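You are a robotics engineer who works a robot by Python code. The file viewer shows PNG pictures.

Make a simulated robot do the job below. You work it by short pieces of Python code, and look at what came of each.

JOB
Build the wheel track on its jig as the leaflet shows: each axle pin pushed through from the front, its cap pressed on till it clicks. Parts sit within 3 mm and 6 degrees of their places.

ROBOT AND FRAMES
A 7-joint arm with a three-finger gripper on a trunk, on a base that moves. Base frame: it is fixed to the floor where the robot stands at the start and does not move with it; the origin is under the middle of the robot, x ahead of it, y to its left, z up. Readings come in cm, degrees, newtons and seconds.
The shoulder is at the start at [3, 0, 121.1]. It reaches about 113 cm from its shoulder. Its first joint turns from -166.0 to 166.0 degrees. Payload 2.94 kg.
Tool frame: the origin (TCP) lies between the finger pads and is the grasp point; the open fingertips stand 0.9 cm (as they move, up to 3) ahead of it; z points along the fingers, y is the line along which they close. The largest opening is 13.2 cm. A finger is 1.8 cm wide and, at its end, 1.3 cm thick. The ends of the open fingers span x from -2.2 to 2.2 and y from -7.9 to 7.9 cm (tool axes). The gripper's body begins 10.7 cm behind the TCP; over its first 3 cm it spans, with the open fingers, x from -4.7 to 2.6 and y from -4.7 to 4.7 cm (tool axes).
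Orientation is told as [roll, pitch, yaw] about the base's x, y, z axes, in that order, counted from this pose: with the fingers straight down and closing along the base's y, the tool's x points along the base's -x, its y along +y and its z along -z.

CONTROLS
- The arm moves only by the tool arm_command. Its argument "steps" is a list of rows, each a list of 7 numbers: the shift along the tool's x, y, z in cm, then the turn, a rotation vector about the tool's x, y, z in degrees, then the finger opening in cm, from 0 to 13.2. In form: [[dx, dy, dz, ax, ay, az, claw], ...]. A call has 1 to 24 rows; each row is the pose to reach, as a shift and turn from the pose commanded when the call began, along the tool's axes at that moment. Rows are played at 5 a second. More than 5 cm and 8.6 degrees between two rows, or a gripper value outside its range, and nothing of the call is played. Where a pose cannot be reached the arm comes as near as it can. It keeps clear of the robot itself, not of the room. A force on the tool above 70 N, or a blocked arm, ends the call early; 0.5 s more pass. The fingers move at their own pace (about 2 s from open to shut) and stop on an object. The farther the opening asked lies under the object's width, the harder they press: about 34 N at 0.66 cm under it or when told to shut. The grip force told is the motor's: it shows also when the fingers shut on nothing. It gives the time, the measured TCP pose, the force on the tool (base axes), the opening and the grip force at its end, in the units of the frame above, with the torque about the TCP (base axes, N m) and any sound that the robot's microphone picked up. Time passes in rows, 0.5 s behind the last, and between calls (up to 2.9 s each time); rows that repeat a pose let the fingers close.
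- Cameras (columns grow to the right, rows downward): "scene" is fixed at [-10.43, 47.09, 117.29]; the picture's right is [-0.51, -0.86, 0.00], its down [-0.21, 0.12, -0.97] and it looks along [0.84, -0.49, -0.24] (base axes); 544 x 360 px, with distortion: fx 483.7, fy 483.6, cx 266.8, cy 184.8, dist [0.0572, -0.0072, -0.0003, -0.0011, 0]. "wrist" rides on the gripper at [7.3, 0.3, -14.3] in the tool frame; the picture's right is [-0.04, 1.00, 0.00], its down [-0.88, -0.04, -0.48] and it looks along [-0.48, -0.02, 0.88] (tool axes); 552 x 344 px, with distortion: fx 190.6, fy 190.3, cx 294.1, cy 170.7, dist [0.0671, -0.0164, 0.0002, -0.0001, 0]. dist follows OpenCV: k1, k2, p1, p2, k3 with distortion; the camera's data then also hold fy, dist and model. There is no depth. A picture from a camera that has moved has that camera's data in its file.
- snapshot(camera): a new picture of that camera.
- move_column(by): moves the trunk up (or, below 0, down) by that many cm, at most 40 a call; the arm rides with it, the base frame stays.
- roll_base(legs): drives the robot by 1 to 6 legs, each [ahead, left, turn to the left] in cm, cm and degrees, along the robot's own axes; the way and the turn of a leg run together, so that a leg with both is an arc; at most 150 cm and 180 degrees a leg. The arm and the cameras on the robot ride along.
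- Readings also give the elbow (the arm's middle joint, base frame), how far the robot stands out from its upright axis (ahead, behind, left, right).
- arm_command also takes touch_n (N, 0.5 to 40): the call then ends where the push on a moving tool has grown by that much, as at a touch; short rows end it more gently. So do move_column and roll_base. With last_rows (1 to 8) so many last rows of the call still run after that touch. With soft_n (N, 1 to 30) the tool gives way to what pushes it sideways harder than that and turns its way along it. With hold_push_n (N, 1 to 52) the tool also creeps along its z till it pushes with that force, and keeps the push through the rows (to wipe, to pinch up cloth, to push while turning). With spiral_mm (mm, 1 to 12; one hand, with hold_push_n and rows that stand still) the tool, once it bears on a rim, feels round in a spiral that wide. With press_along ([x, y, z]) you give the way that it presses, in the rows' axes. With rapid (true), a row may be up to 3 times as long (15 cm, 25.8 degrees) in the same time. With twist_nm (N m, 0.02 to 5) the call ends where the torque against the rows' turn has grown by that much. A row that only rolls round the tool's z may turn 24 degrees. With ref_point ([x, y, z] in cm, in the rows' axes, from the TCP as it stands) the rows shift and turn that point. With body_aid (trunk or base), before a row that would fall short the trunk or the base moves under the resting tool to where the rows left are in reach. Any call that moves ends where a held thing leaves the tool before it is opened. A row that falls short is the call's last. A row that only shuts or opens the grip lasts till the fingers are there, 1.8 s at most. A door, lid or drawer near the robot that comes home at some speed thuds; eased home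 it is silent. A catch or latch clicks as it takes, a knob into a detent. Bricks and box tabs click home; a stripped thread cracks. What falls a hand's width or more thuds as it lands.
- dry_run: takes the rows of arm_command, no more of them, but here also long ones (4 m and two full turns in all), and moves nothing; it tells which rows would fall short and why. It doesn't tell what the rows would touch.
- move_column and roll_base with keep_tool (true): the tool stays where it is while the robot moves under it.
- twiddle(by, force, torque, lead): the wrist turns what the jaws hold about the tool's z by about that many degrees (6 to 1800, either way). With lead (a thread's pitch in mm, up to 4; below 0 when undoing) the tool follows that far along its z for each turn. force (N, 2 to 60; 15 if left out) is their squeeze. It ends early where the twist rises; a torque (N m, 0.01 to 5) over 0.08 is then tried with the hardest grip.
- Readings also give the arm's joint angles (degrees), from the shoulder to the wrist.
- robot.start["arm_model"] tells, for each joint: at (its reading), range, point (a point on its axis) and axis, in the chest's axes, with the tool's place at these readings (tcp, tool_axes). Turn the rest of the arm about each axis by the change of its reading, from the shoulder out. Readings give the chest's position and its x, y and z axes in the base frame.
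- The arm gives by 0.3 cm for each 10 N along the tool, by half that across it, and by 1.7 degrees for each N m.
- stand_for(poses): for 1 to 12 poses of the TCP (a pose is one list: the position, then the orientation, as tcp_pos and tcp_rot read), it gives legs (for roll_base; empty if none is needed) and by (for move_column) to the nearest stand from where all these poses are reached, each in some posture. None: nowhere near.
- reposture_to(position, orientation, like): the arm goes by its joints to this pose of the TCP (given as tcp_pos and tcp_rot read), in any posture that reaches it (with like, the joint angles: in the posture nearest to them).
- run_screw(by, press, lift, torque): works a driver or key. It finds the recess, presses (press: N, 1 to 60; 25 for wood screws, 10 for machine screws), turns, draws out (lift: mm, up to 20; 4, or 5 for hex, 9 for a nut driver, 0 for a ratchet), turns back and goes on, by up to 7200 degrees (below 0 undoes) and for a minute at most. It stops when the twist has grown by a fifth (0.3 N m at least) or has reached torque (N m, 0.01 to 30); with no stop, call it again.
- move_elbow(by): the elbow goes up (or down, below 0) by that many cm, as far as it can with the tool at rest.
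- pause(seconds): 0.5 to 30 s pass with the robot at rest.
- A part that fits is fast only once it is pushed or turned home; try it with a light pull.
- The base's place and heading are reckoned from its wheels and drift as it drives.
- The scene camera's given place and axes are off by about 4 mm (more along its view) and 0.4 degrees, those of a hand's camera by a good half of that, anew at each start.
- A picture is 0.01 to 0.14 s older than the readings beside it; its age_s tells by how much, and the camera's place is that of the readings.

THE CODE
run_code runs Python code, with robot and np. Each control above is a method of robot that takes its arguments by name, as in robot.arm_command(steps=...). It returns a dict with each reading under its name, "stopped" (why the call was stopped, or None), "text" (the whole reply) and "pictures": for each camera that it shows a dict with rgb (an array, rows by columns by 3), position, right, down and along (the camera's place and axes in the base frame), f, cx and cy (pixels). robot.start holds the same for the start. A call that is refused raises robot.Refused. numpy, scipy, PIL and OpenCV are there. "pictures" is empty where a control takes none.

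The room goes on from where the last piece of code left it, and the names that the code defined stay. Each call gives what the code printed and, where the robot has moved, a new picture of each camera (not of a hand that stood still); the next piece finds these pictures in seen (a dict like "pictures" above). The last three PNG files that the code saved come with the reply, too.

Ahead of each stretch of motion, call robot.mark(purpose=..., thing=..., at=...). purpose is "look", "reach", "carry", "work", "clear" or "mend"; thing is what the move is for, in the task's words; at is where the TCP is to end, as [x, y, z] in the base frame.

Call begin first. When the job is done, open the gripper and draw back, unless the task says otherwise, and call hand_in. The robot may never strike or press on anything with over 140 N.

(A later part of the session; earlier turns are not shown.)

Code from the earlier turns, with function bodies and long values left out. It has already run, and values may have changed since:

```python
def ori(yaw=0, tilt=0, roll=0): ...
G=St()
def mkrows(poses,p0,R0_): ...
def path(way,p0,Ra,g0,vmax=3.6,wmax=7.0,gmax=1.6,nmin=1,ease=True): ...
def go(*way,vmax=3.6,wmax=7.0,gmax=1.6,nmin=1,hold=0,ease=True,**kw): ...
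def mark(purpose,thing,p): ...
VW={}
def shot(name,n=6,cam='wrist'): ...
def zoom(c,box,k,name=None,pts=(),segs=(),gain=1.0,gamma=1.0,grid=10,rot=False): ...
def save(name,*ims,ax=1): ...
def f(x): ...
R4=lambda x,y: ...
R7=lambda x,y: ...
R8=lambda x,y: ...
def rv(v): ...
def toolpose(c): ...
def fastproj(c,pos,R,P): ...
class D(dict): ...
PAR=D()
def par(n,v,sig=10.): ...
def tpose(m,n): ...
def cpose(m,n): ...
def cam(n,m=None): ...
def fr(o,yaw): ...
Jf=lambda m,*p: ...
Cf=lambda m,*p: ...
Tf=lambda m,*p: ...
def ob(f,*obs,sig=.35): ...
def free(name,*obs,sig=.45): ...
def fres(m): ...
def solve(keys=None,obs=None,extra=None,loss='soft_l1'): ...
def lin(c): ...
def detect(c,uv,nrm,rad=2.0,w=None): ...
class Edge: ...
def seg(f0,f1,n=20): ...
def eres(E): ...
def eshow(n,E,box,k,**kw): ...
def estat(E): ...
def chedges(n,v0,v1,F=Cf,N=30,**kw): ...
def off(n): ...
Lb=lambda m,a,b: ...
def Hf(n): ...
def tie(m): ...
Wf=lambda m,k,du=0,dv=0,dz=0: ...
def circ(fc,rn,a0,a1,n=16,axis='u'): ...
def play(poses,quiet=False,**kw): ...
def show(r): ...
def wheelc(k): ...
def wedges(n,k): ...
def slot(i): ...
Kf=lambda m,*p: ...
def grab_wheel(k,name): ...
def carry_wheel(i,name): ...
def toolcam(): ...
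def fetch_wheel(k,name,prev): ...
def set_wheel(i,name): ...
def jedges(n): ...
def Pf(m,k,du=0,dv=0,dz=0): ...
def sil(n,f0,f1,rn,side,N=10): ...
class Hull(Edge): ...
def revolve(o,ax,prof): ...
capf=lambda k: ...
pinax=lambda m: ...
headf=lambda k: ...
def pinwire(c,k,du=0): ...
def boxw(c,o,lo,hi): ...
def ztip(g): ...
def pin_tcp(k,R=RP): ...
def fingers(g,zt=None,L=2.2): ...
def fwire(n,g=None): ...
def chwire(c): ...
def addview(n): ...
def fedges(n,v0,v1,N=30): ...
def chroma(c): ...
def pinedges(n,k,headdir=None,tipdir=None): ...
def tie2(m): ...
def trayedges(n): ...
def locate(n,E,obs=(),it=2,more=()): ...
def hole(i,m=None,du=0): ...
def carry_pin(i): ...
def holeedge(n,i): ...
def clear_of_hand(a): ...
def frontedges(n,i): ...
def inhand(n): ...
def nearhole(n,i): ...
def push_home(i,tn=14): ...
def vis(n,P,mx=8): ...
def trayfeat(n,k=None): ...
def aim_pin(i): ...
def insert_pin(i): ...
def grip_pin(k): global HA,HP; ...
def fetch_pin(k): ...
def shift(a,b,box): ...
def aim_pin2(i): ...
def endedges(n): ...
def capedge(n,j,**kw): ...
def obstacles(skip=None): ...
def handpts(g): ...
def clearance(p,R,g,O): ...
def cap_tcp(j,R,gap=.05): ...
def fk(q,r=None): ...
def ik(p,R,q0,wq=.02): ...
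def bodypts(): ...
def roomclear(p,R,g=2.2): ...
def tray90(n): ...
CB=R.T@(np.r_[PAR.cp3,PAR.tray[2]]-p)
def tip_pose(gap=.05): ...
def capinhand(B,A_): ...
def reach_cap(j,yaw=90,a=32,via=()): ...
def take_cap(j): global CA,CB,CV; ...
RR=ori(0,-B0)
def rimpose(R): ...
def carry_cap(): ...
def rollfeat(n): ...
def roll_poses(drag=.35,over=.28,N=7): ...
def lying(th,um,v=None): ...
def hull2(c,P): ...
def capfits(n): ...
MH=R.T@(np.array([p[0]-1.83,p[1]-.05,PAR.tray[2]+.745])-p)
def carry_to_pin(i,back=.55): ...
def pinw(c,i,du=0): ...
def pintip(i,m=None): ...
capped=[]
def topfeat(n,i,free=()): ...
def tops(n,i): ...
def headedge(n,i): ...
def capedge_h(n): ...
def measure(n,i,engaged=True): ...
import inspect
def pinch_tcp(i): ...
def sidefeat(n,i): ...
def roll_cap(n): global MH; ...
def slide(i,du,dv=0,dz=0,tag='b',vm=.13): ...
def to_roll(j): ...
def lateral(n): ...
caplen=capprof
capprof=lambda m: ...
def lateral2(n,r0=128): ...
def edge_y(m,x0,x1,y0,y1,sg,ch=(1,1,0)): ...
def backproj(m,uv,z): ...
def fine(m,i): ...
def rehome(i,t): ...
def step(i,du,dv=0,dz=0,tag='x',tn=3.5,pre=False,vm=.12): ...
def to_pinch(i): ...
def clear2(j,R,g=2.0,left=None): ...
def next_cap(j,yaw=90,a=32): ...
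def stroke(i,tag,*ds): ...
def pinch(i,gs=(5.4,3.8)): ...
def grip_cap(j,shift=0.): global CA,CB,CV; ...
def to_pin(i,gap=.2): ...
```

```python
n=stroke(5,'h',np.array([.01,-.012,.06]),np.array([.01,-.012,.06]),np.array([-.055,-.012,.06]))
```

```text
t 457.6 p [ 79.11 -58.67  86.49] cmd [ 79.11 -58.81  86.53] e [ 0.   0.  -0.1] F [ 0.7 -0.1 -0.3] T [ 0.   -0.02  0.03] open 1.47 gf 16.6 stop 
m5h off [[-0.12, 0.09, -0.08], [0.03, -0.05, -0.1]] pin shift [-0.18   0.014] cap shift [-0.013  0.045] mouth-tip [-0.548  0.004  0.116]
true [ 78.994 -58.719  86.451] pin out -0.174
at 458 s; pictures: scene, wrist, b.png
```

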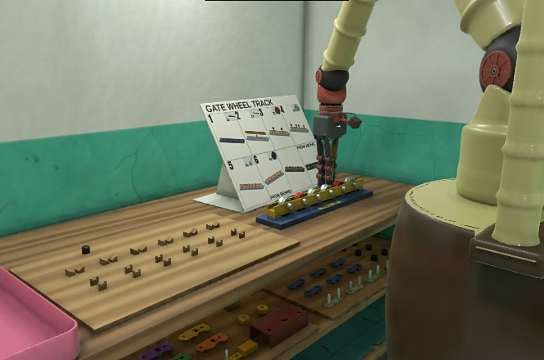

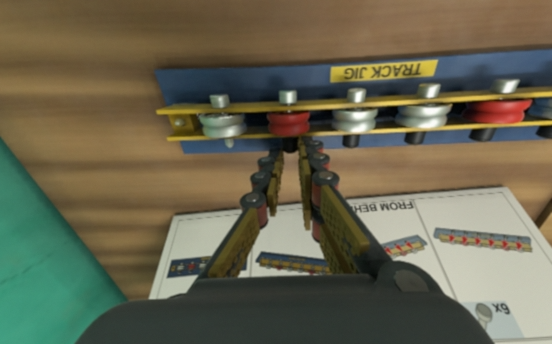

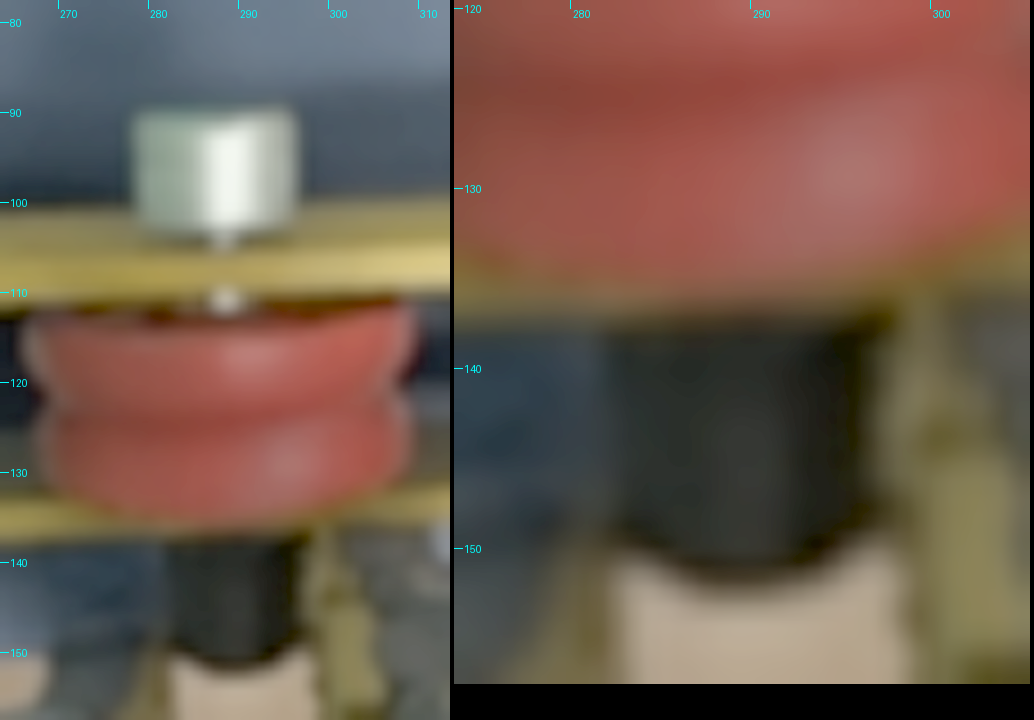

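```python
n=stroke(5,'i',np.array([-.11,0,0]))
```

```text
t 458.3 p [ 78.98 -58.66  86.3 ] cmd [ 79.   -58.81  86.53] e [ 0.   0.  -0.1] F [-0.3 -0.3  0.4] T [-0.01  0.01  0.01] open 1.47 gf 18.1 stop 
m5i off [[-0.06, 0.14, -0.2], [0.11, -0.05, -0.09]] pin shift [-0.205  0.027] cap shift [-0.01   0.021] mouth-tip [-0.578  0.015  0.001]
true [ 78.941 -58.674  86.336] pin out -0.203
at 458 s; pictures: scene, wrist, b.png
```

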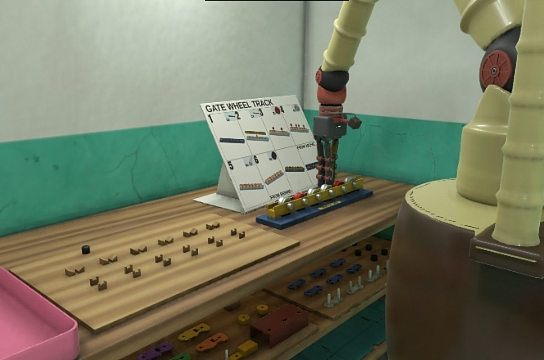

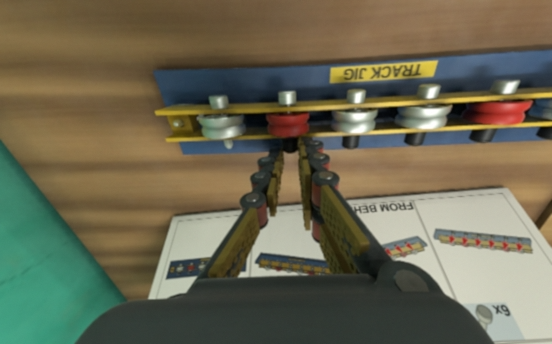

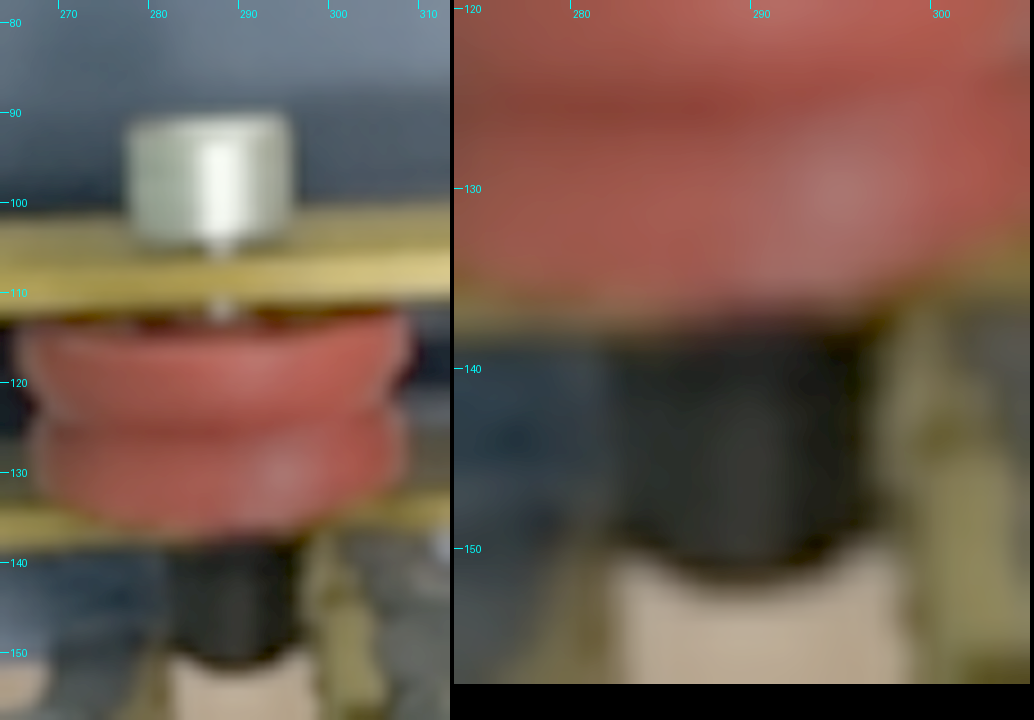

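```python
to_pinch(5)
```

```text
dark 16.3
t 463.0 p [ 75.82 -58.47  88.  ] cmd [ 75.84 -58.72  88.14] e [ 0.  -0.3 90. ] F [-0.1  0.1 -0.1] T [-0.04 -0.02 -0.02] open 7.01 gf 0.1 stop 
[[-0.04, 0.13, -0.12], [0.24, 0.23, 0.1]] [30.0, 34.9, 12.9, 96.7, 0.4, 35.5, -120.4]
at 463 s; pictures: scene, wrist, b.png, a.png
```

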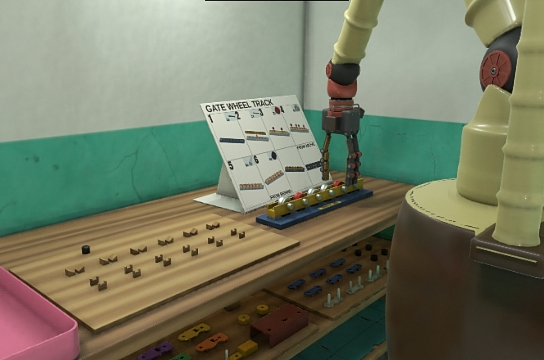

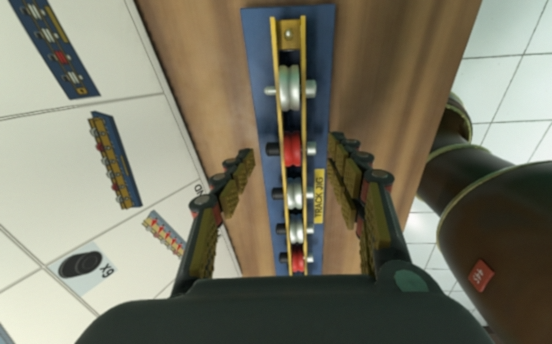

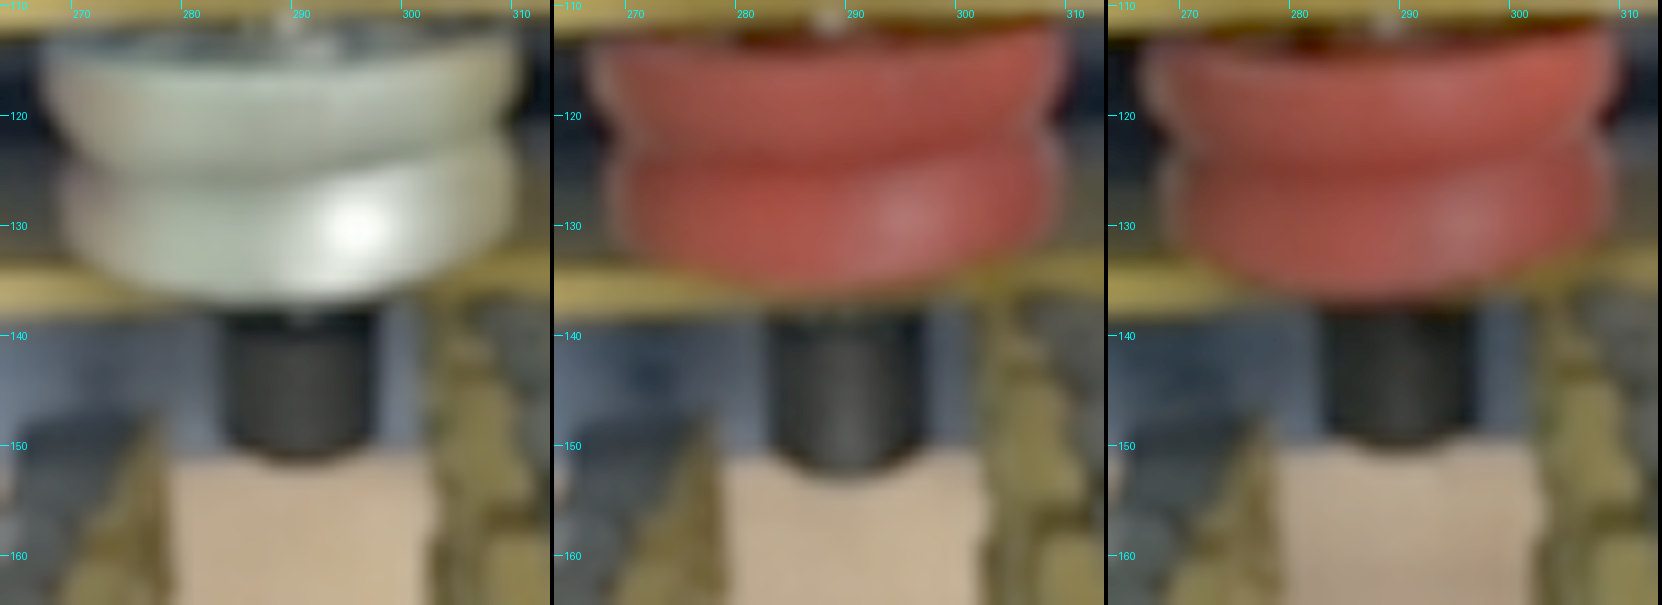

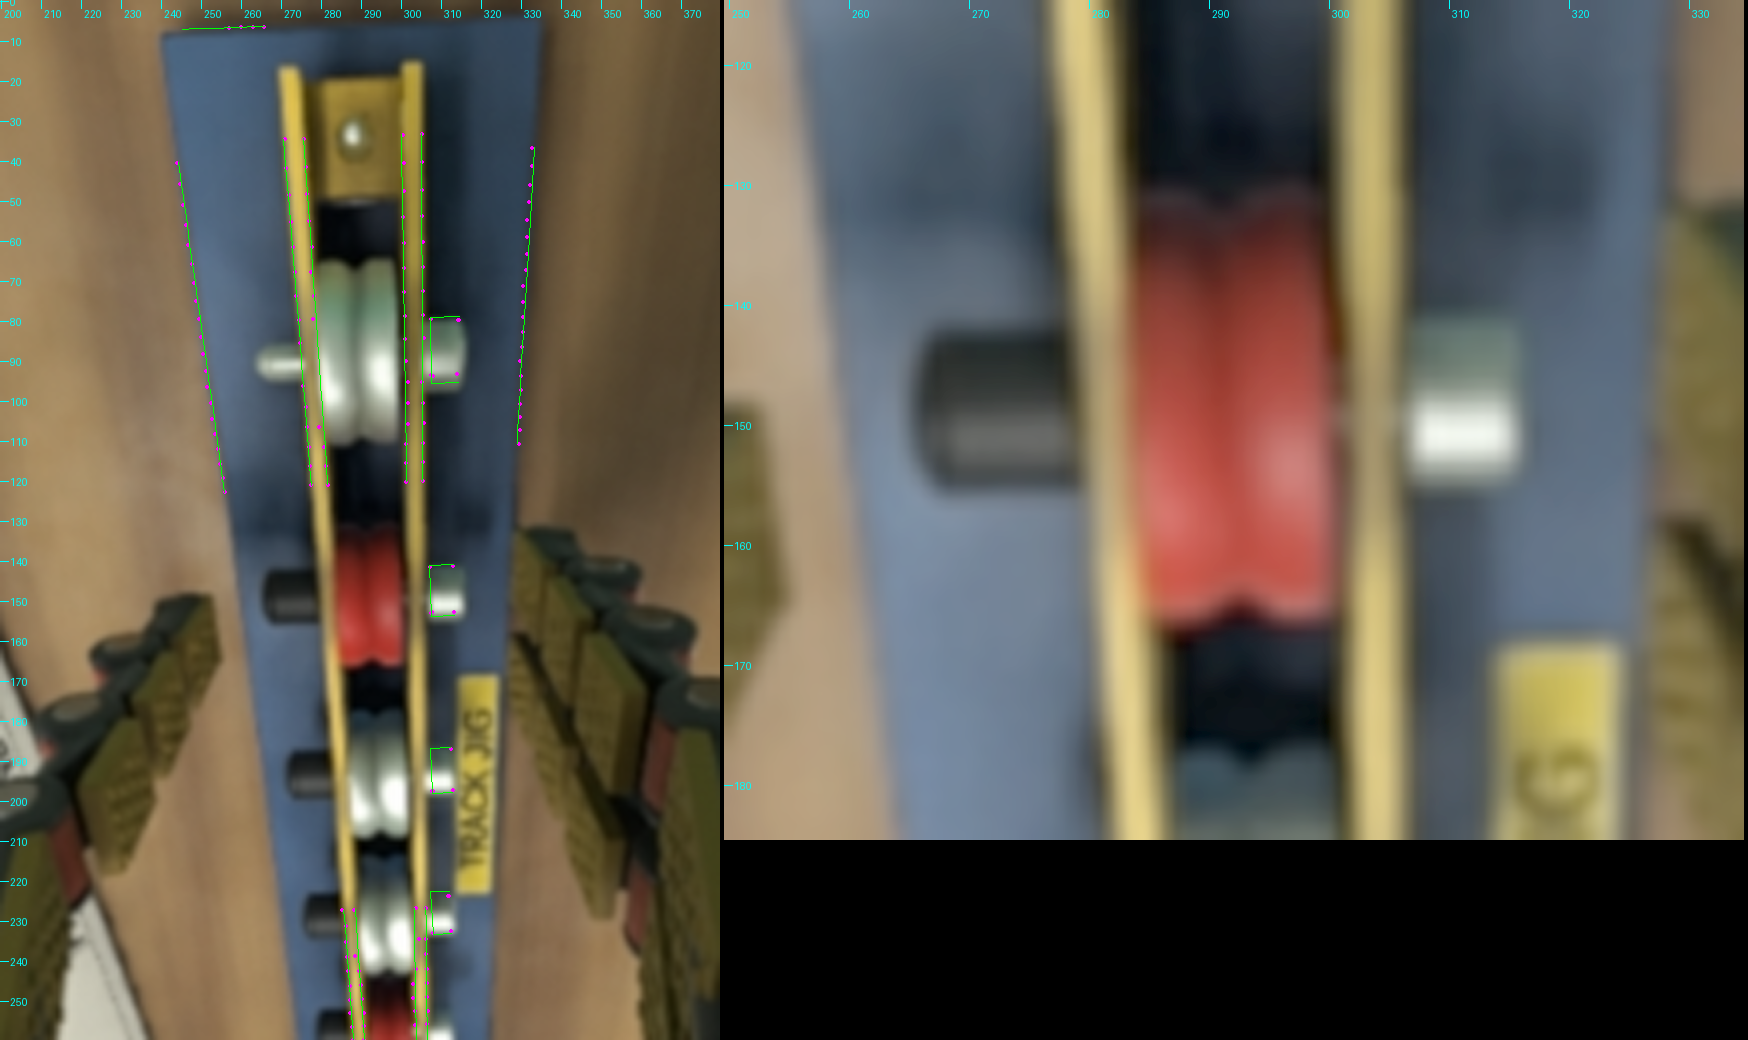

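```python
r=pinch(5,(3.8,));print(capped)
```

```text
t 464.4 p [ 75.89 -58.88  85.94] cmd [ 75.88 -58.85  86.06] e [ 0.2 -0.1 90. ] F [ 0.2 -0.7 -0.3] T [-0.01  0.02 -0.01] open 6.28 gf 0.2 stop 
t 469.5 p [ 75.86 -58.9   85.99] cmd [ 75.88 -58.85  86.06] e [ 0.2 -0.2 90. ] F [-1.  -0.8  0.4] T [-0.    0.05 -0.02] open 4.85 gf 32.3 stop 
   | mean force: [-0.34, -0.17, 0.73]
   | heard: snap
[1, 2, 3, 4, 5]
at 470 s; pictures: scene, wrist, b.png
```

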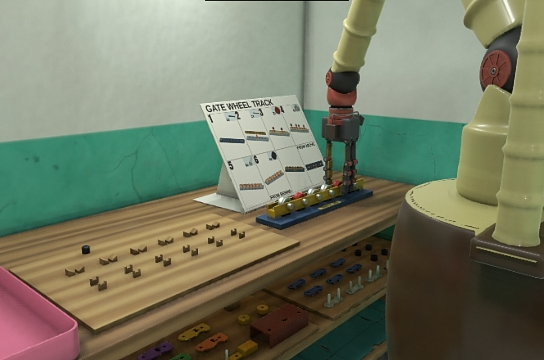

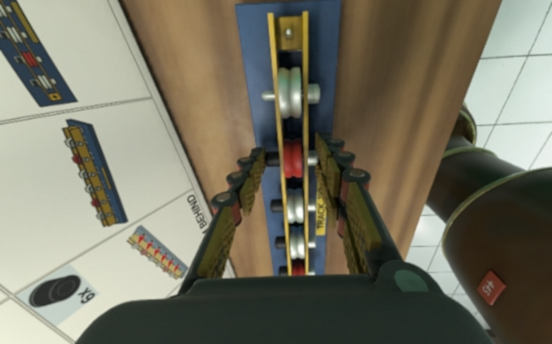

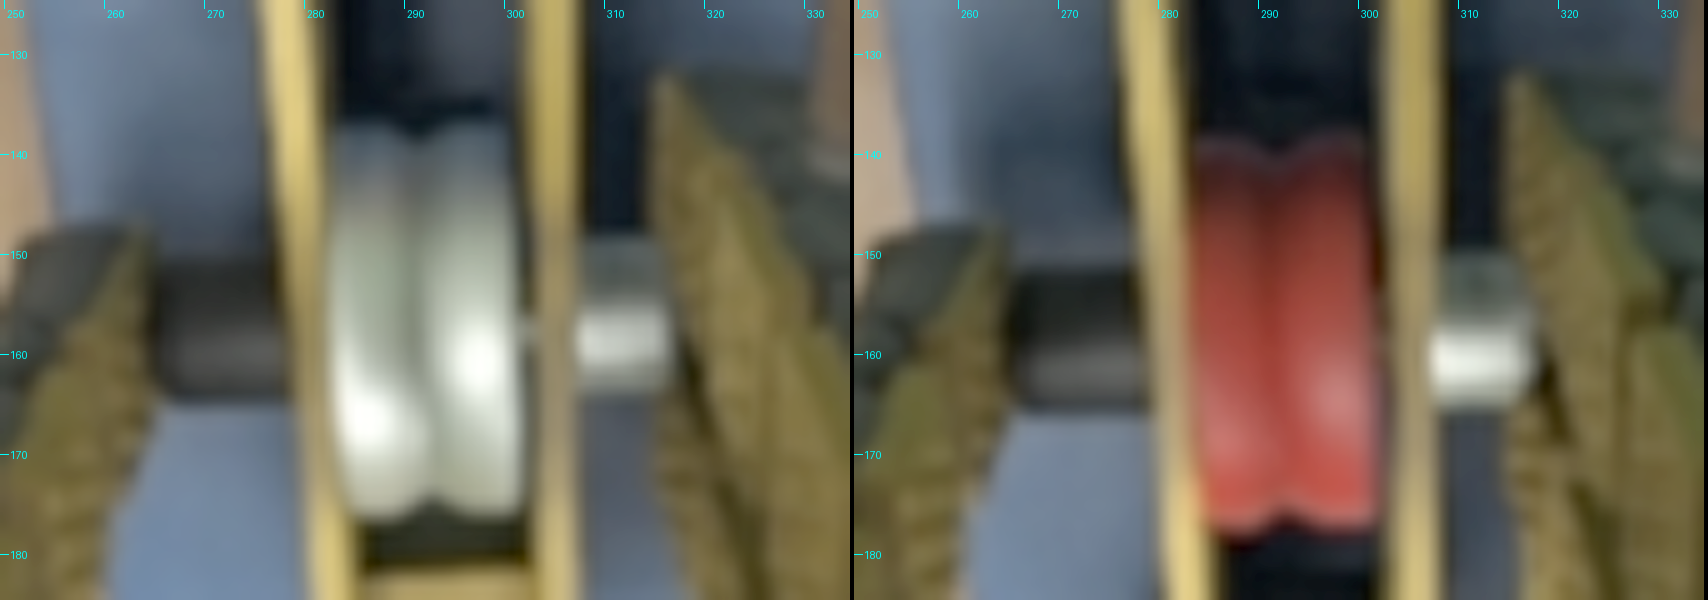

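```python
X0=.87
p=G.p.copy();R=ori(90,32);w=cap_tcp(5,R)
v1=p+[.1,1.5,3.8];v2=np.array([w[0]*.85+p[0]*.15,w[1]-max(2.5,(w[1]-p[1])*.12),89.3])
ps=path([(p+[0,0,2.2],None,6.2),(v1,ori(90,3),5.6),(v2,ori(90,32*.85),2.4),(w+[0,0,1.9],R,2.0)],G.p,G.R,6.2,3.6,7,1.6,1,True)
print(len(ps),[roomclear(*q) for q in ps])
print(robot.dry_run(steps=mkrows(ps[1::2]+[(w,R,2.0)],G.p,G.R))['text'])
```

```text
22 [0.5, 1.1, 1.0, 1.0, 0.9, 0.8, 0.8, 0.7, 0.7, 0.6, 1.7, 3.9, 3.8, 3.7, 3.6, 3.6, 3.5, 3.4, 3.2, 2.1, 0.9, 0.5]
every row is in reach
at 472 s; pictures: scene, wrist
```

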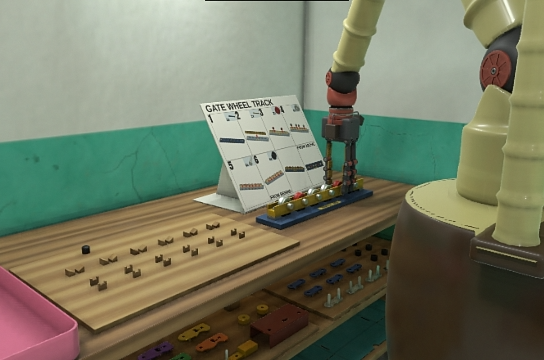

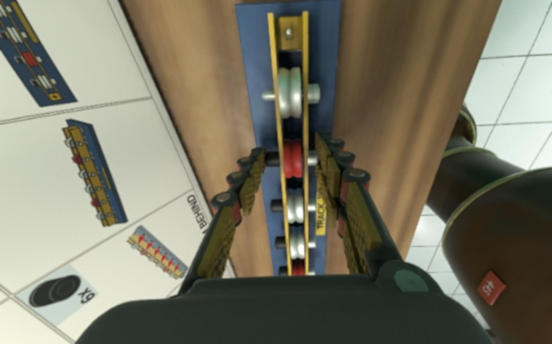

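```python
def next_cap(j,yaw=90,a=32):
    p=G.p.copy();mark('clear','cap',p+[0,0,3.4])
    r=go((G.p+[0,0,.05],None,6.2),gmax=5,hold=1,quiet=True)
    shot('p%dd'%capped[-1],4)
    G.off=np.array([.05,-.12,-.2]);R=ori(yaw,a);w=cap_tcp(j,R)
    v1=p+[.1,1.5,4.6];v2=np.array([w[0]*.85+p[0]*.15,w[1]-max(2.5,(w[1]-p[1])*.12),90.0])
    reach_cap(j,yaw,a,via=[(p+[0,0,2.4],None,6.2),(v1,ori(90,3),5.6),(v2,ori(90+(yaw-90)*.85,a*.85),2.4)])
    show(G.r)
    save('b.png',zoom(VW['p%dd'%capped[-1]],(250,125,335,185),10,gamma=.7),zoom(VW[G.n],(255,105,345,175),9,gamma=.8))
next_cap(5,90,32)
```

```text
[('k5_151', 6, 0.06), ('k5_151', 15, -0.06), ('k5_151', 0, None), ('k5_151', 24, -0.05)]
off [[0.04, 0.18, -0.32], [-0.16, 0.34, 0.13]] [-17.8, 46.6, 15.8, 76.7, 49.5, 41.8, -110.6]
t 479.5 p [89.19  6.56 86.38] cmd [89.17  6.2  86.49] e [  0.4 -31.8  90. ] F [0.1 0.3 0.1] T [-0.01  0.04 -0.02] open 2.04 gf 0.1 stop
at 479 s; pictures: scene, wrist, a.png, b.png
```

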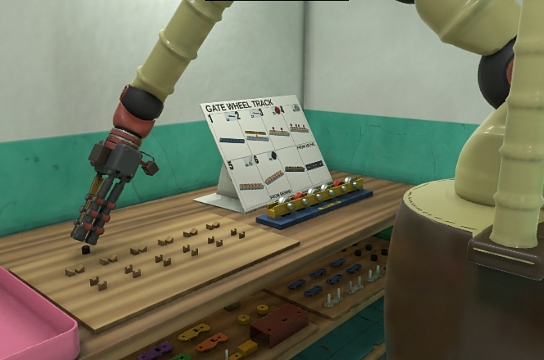

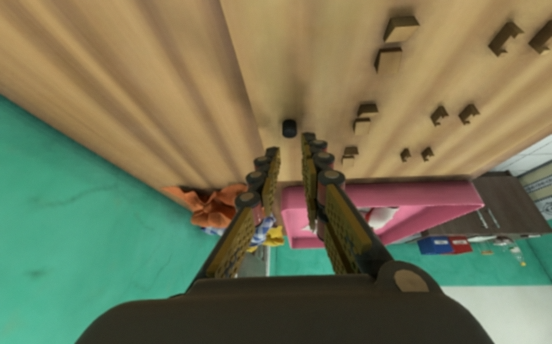

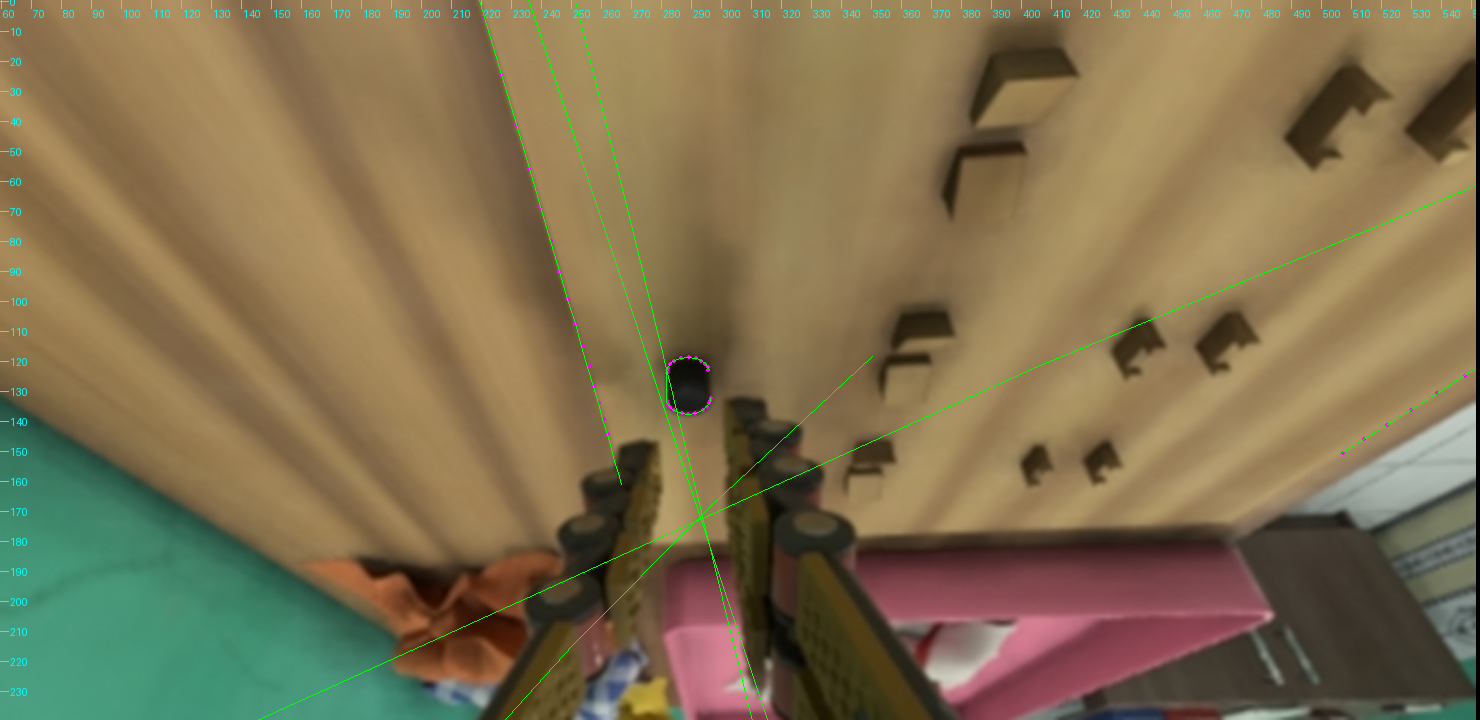

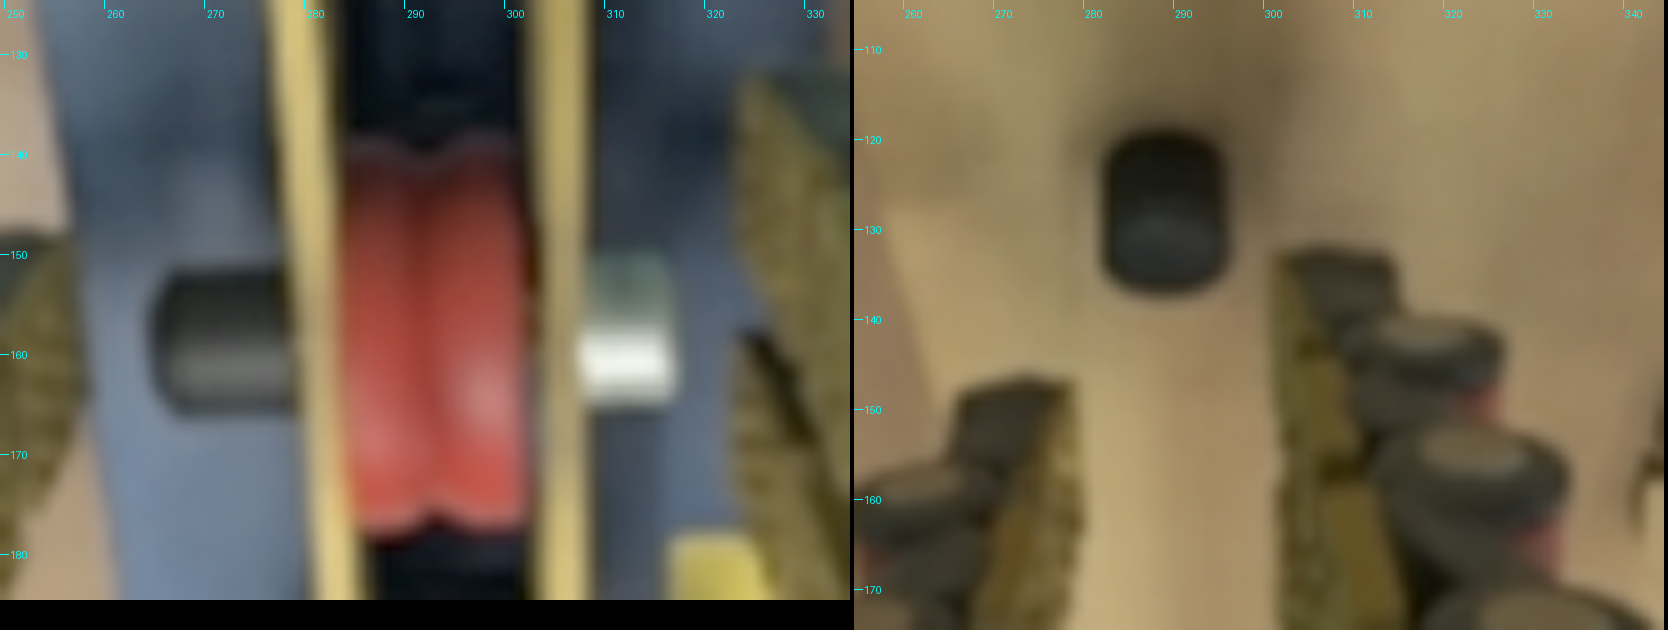

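```python
G.off=np.array([.03,-.08,-.25]);G.w=cap_tcp(5,ori(90,32))-G.off
r=go((G.w+[0,0,.9],None,None),(G.w+[0,0,-.14],None,None),vmax=.45,touch_n=2.5)
grip_cap(5)
```

```text
t 481.6 p [89.05  6.32 84.58] cmd [89.17  6.19 84.65] e [  0.3 -31.9  90. ] F [ 0.2 -0.2 -0.3] T [ 0.   -0.03  0.02] open 2.04 gf 0.2 stop 
pivot [ 0.73 -0.1   2.68] [-0.01 -0.03 -0.3 ]
t 483.0 p [89.03  6.38 84.58] cmd [89.17  6.19 84.65] e [  0.1 -32.1  90.1] F [-0.7 -0.1 -0.6] T [-0.02  0.05  0.02] open 1.47 gf 17.3 stop 
   | mean force: [-0.14, 0.26, 0.06]
at 483 s; pictures: scene, wrist, b.png
```

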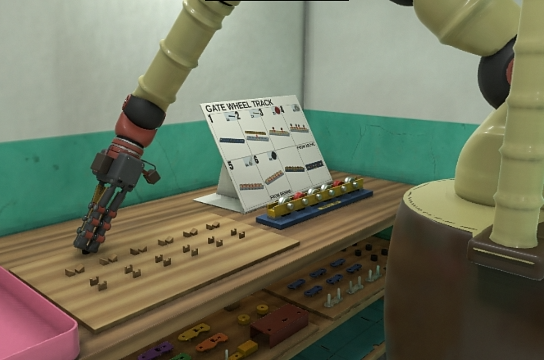

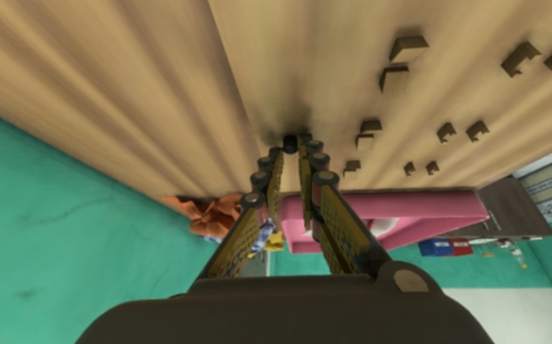

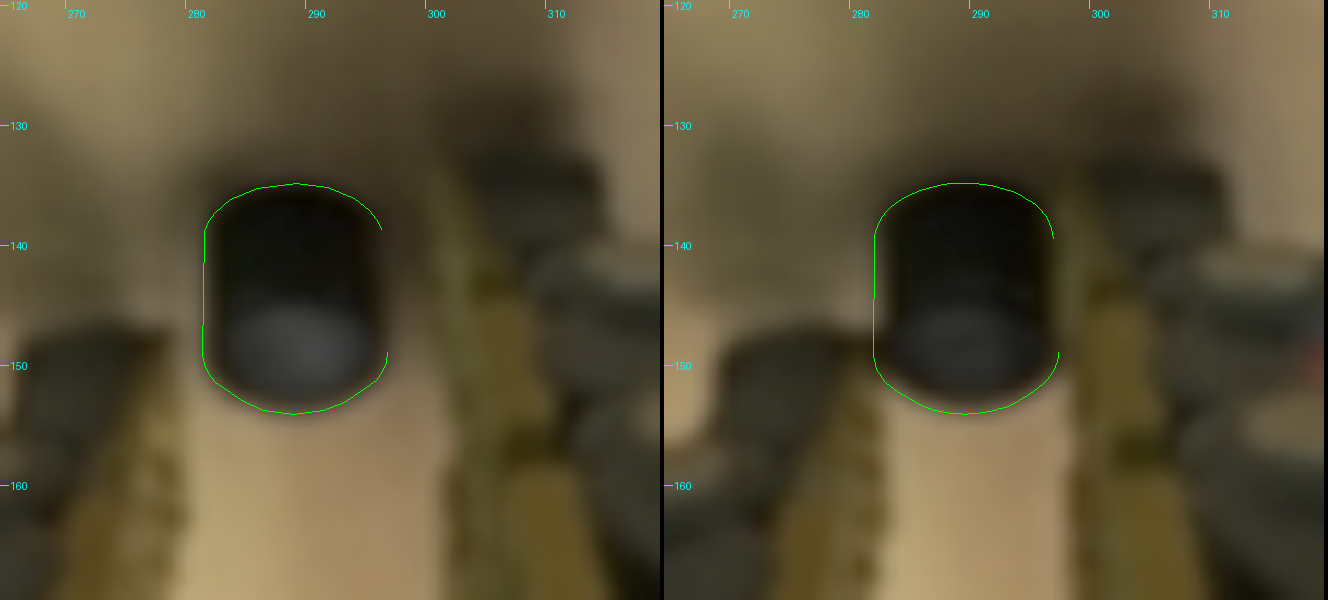

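```python
CB+=np.array([-.045,0,.12])
t=rimpose(RR);p=G.p.copy()
ps=path(((p+[0,0,2.0],None,None),(p*.45+t*.55+[0,0,2.4],ori(45,5),None),(t+[0,0,.95],RR,None)),G.p,G.R,G.g,3.6,7.3,1.6,1,True)
tx=robot.dry_run(steps=mkrows(ps,G.p,G.R))['text'];assert 'every row is in reach' in tx,tx
n=to_roll(5)
l=caplen(n);print(np.round(l,2));assert 132.5<l[0]<136.7
r=roll_cap(n)
for m in('r1c','r4f','rr6f','rr2f','rr3f',n+'f'): print(m,np.round(caplen(m),2),VW[m]['cmd'][0].round(2),tpose(PAR,m)[0].round(2))
save('a.png',*[zoom(VW[m],(270,125,310,165),11,gamma=.6) for m in('r4f','rr2f','rr3f',n+'f')])
```

```text
t 486.8 p [ 87.34 -22.15  85.43] cmd [ 87.46 -22.25  85.37] e [-0.2 15.1 -0.1] F [-0.5  0.5  0. ] T [-0.04  0.04  0.  ] open 1.47 gf 18.3 stop 
[[0.0, 0.01, -0.07], [-0.21, 0.17, 0.03]] [-5.4, 50.2, 8.6, 77.0, 1.5, 58.8, 4.4]
[134.51 152.93  18.42]
t 488.7 p [ 87.45 -22.22  84.32] cmd [ 87.46 -22.26  84.39] e [-0.1 15.  -0. ] F [ 0.  -0.6  0.1] T [-0.03 -0.    0.04] open 1.47 gf 17.6 stop stopped in row 7: the force on the tool changed by as much a
touch dz [ 0.   0.  -0.1]
t 490.4 p [ 87.73 -22.08  83.98] cmd [ 87.76 -22.26  83.83] e [-0.1  0.3 -0. ] F [-1.8  1.1  3.7] T [0.05 0.07 0.01] open 1.47 gf 16.2 stop 
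th0 46.9 MH [ 1.81 -0.05  2.6 ] off [[-0.11, 0.1, 0.12], [-0.1, 0.36, -0.0]]
r1c [134.85 152.28  17.43] [ 87.69 -22.24  83.94] [ 87.62 -22.21  84.04]
r4f [136.38 154.    17.62] [ 87.72 -22.27  83.91] [ 87.64 -22.15  83.95]
rr6f [134.2  151.61  17.41] [ 87.76 -22.22  84.09] [ 87.64 -22.25  84.16]
rr2f [134.96 152.68  17.72] [ 87.84 -22.19  83.87] [ 87.67 -22.12  83.96]
rr3f [134.13 152.11  17.98] [ 87.8  -22.22  83.93] [ 87.74 -22.12  83.96]
rr5f [135.51 152.93  17.42] [ 87.76 -22.26  83.83] [ 87.65 -22.16  83.94]
at 490 s; pictures: scene, wrist, b.png, a.png
```

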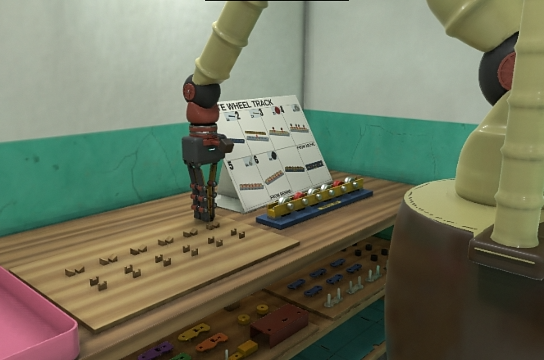

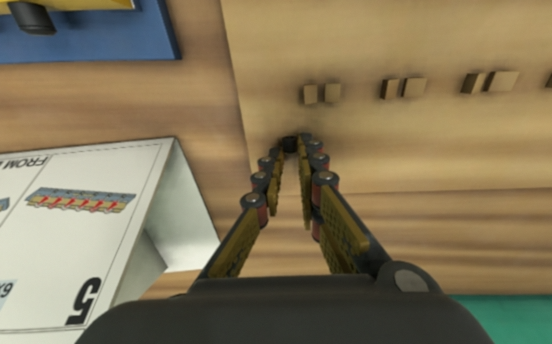

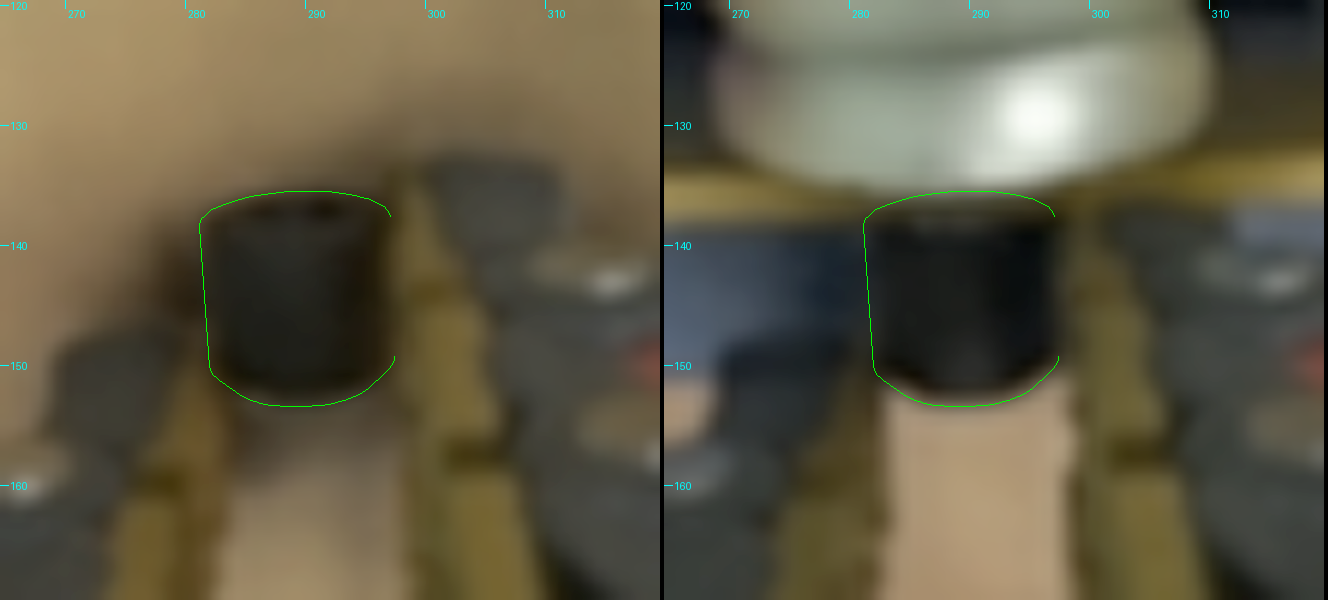

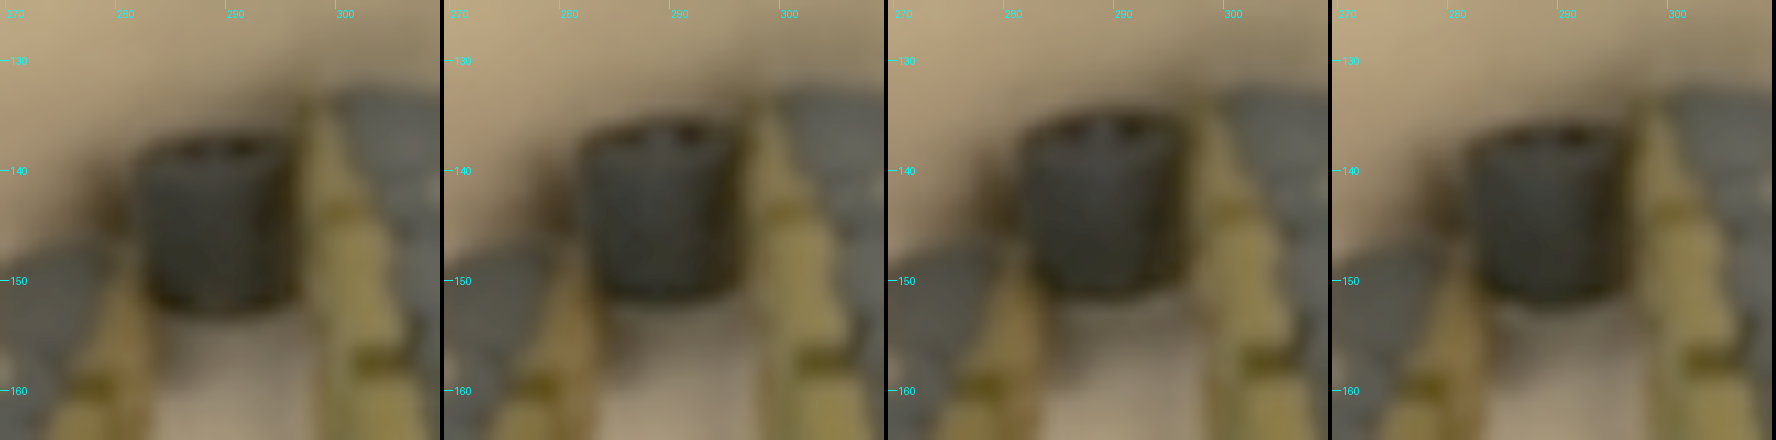

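```python
src=inspect.getsource(to_pin).replace("tip[1]-.02,tip[2]+MH[2]+.05]);G.off=np.array([-.08,.08,0.])","tip[1]+.0,tip[2]+MH[2]+.075]);G.off=np.array([-.09,.07,-.09])")
exec(src)
MH[:]=[1.825,-.04,2.58]
to_pin(6,gap=.1)
```

```text
t 495.3 p [ 79.78 -64.21  86.39] cmd [ 79.82 -64.4   86.46] e [ 0.   0.2 -0. ] F [ 1.  -0.4  0. ] T [-0.02 -0.02  0.01] open 1.47 gf 16.8 stop 
m6a off [[-0.1, 0.17, -0.13], [-0.03, 0.22, 0.02]] pin shift [-0.037  0.111] cap shift [0.017 0.016] mouth-tip [ 0.1   -0.039  0.04 ]
pin px 288.47 true [ 79.719 -64.229  86.326] wanted [ 79.73  -64.328  86.369] pin out -0.010 [32.4, 41.2, 14.6, 83.3, -0.1, 40.8, -32.4]
at 495 s; pictures: scene, wrist, a.png, b.png
```

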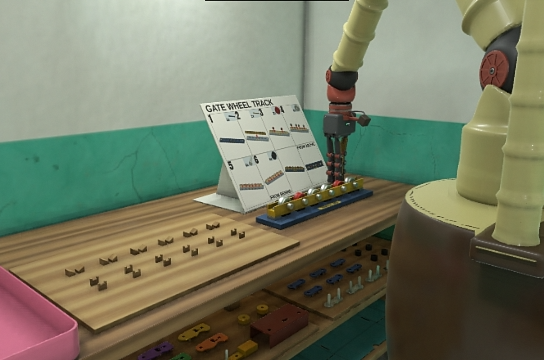

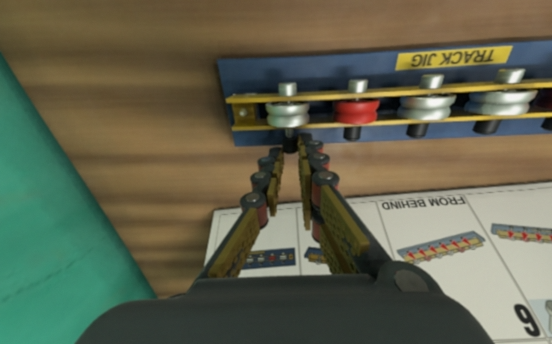

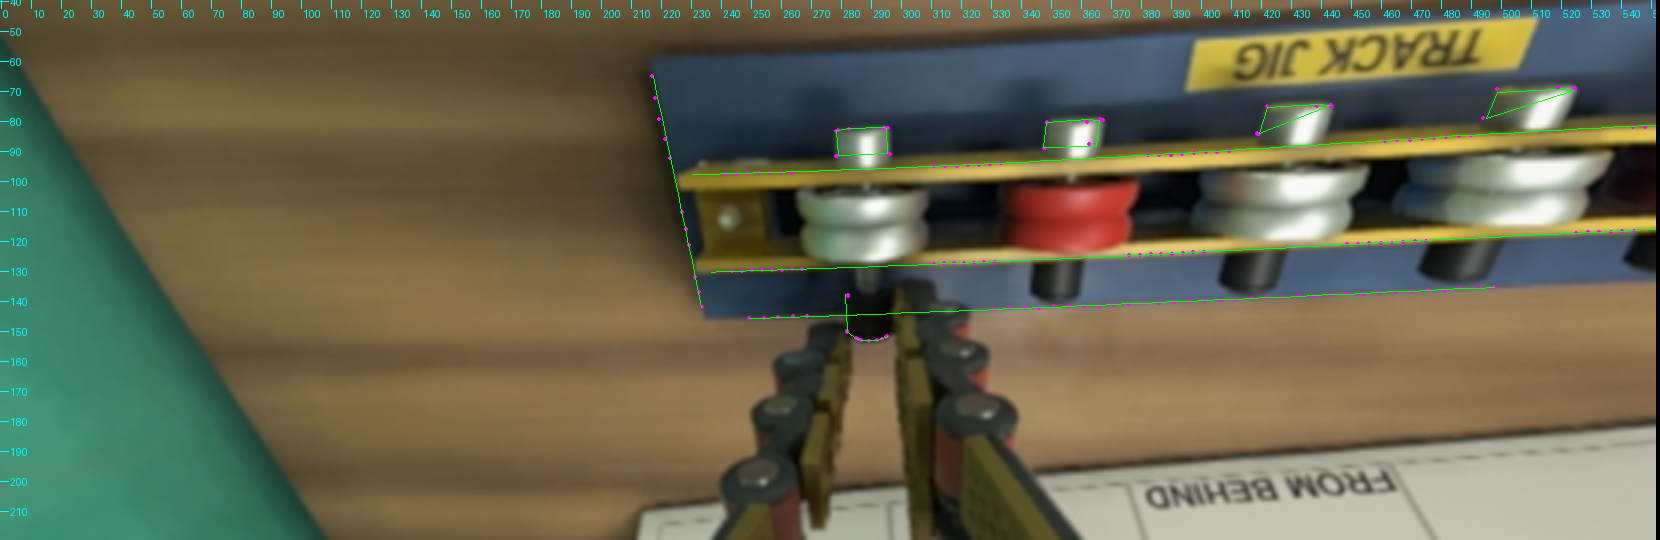

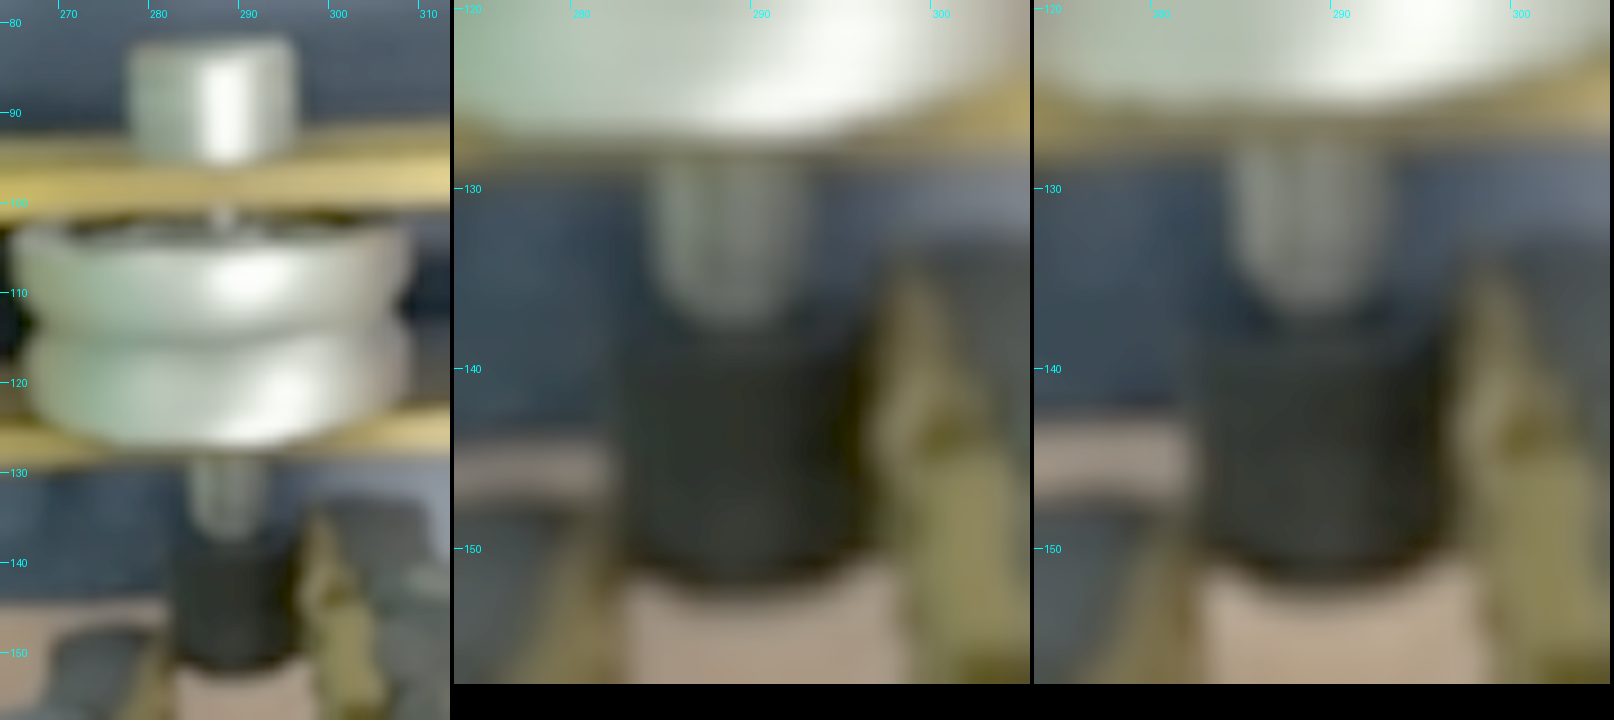

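```python
n=stroke(6,'b',np.array([-.08,0,.025]),np.array([-.26,0,.025]));print(lateral2(n,132))
```

```text
t 496.1 p [ 79.44 -64.41  86.36] cmd [ 79.56 -64.4   86.48] e [ 0.   0.2 -0. ] F [-0.  -0.4  0.3] T [-0.02 -0.03 -0.01] open 1.47 gf 16.1 stop 
m6b off [[-0.08, 0.16, -0.13], [0.02, 0.26, 0.09]] pin shift [-0.057  0.095] cap shift [0.015 0.016] mouth-tip [-0.116 -0.03   0.065]
true [ 79.483 -64.237  86.351] pin out -0.026
288.65886795316976
at 496 s; pictures: scene, wrist, b.png
```

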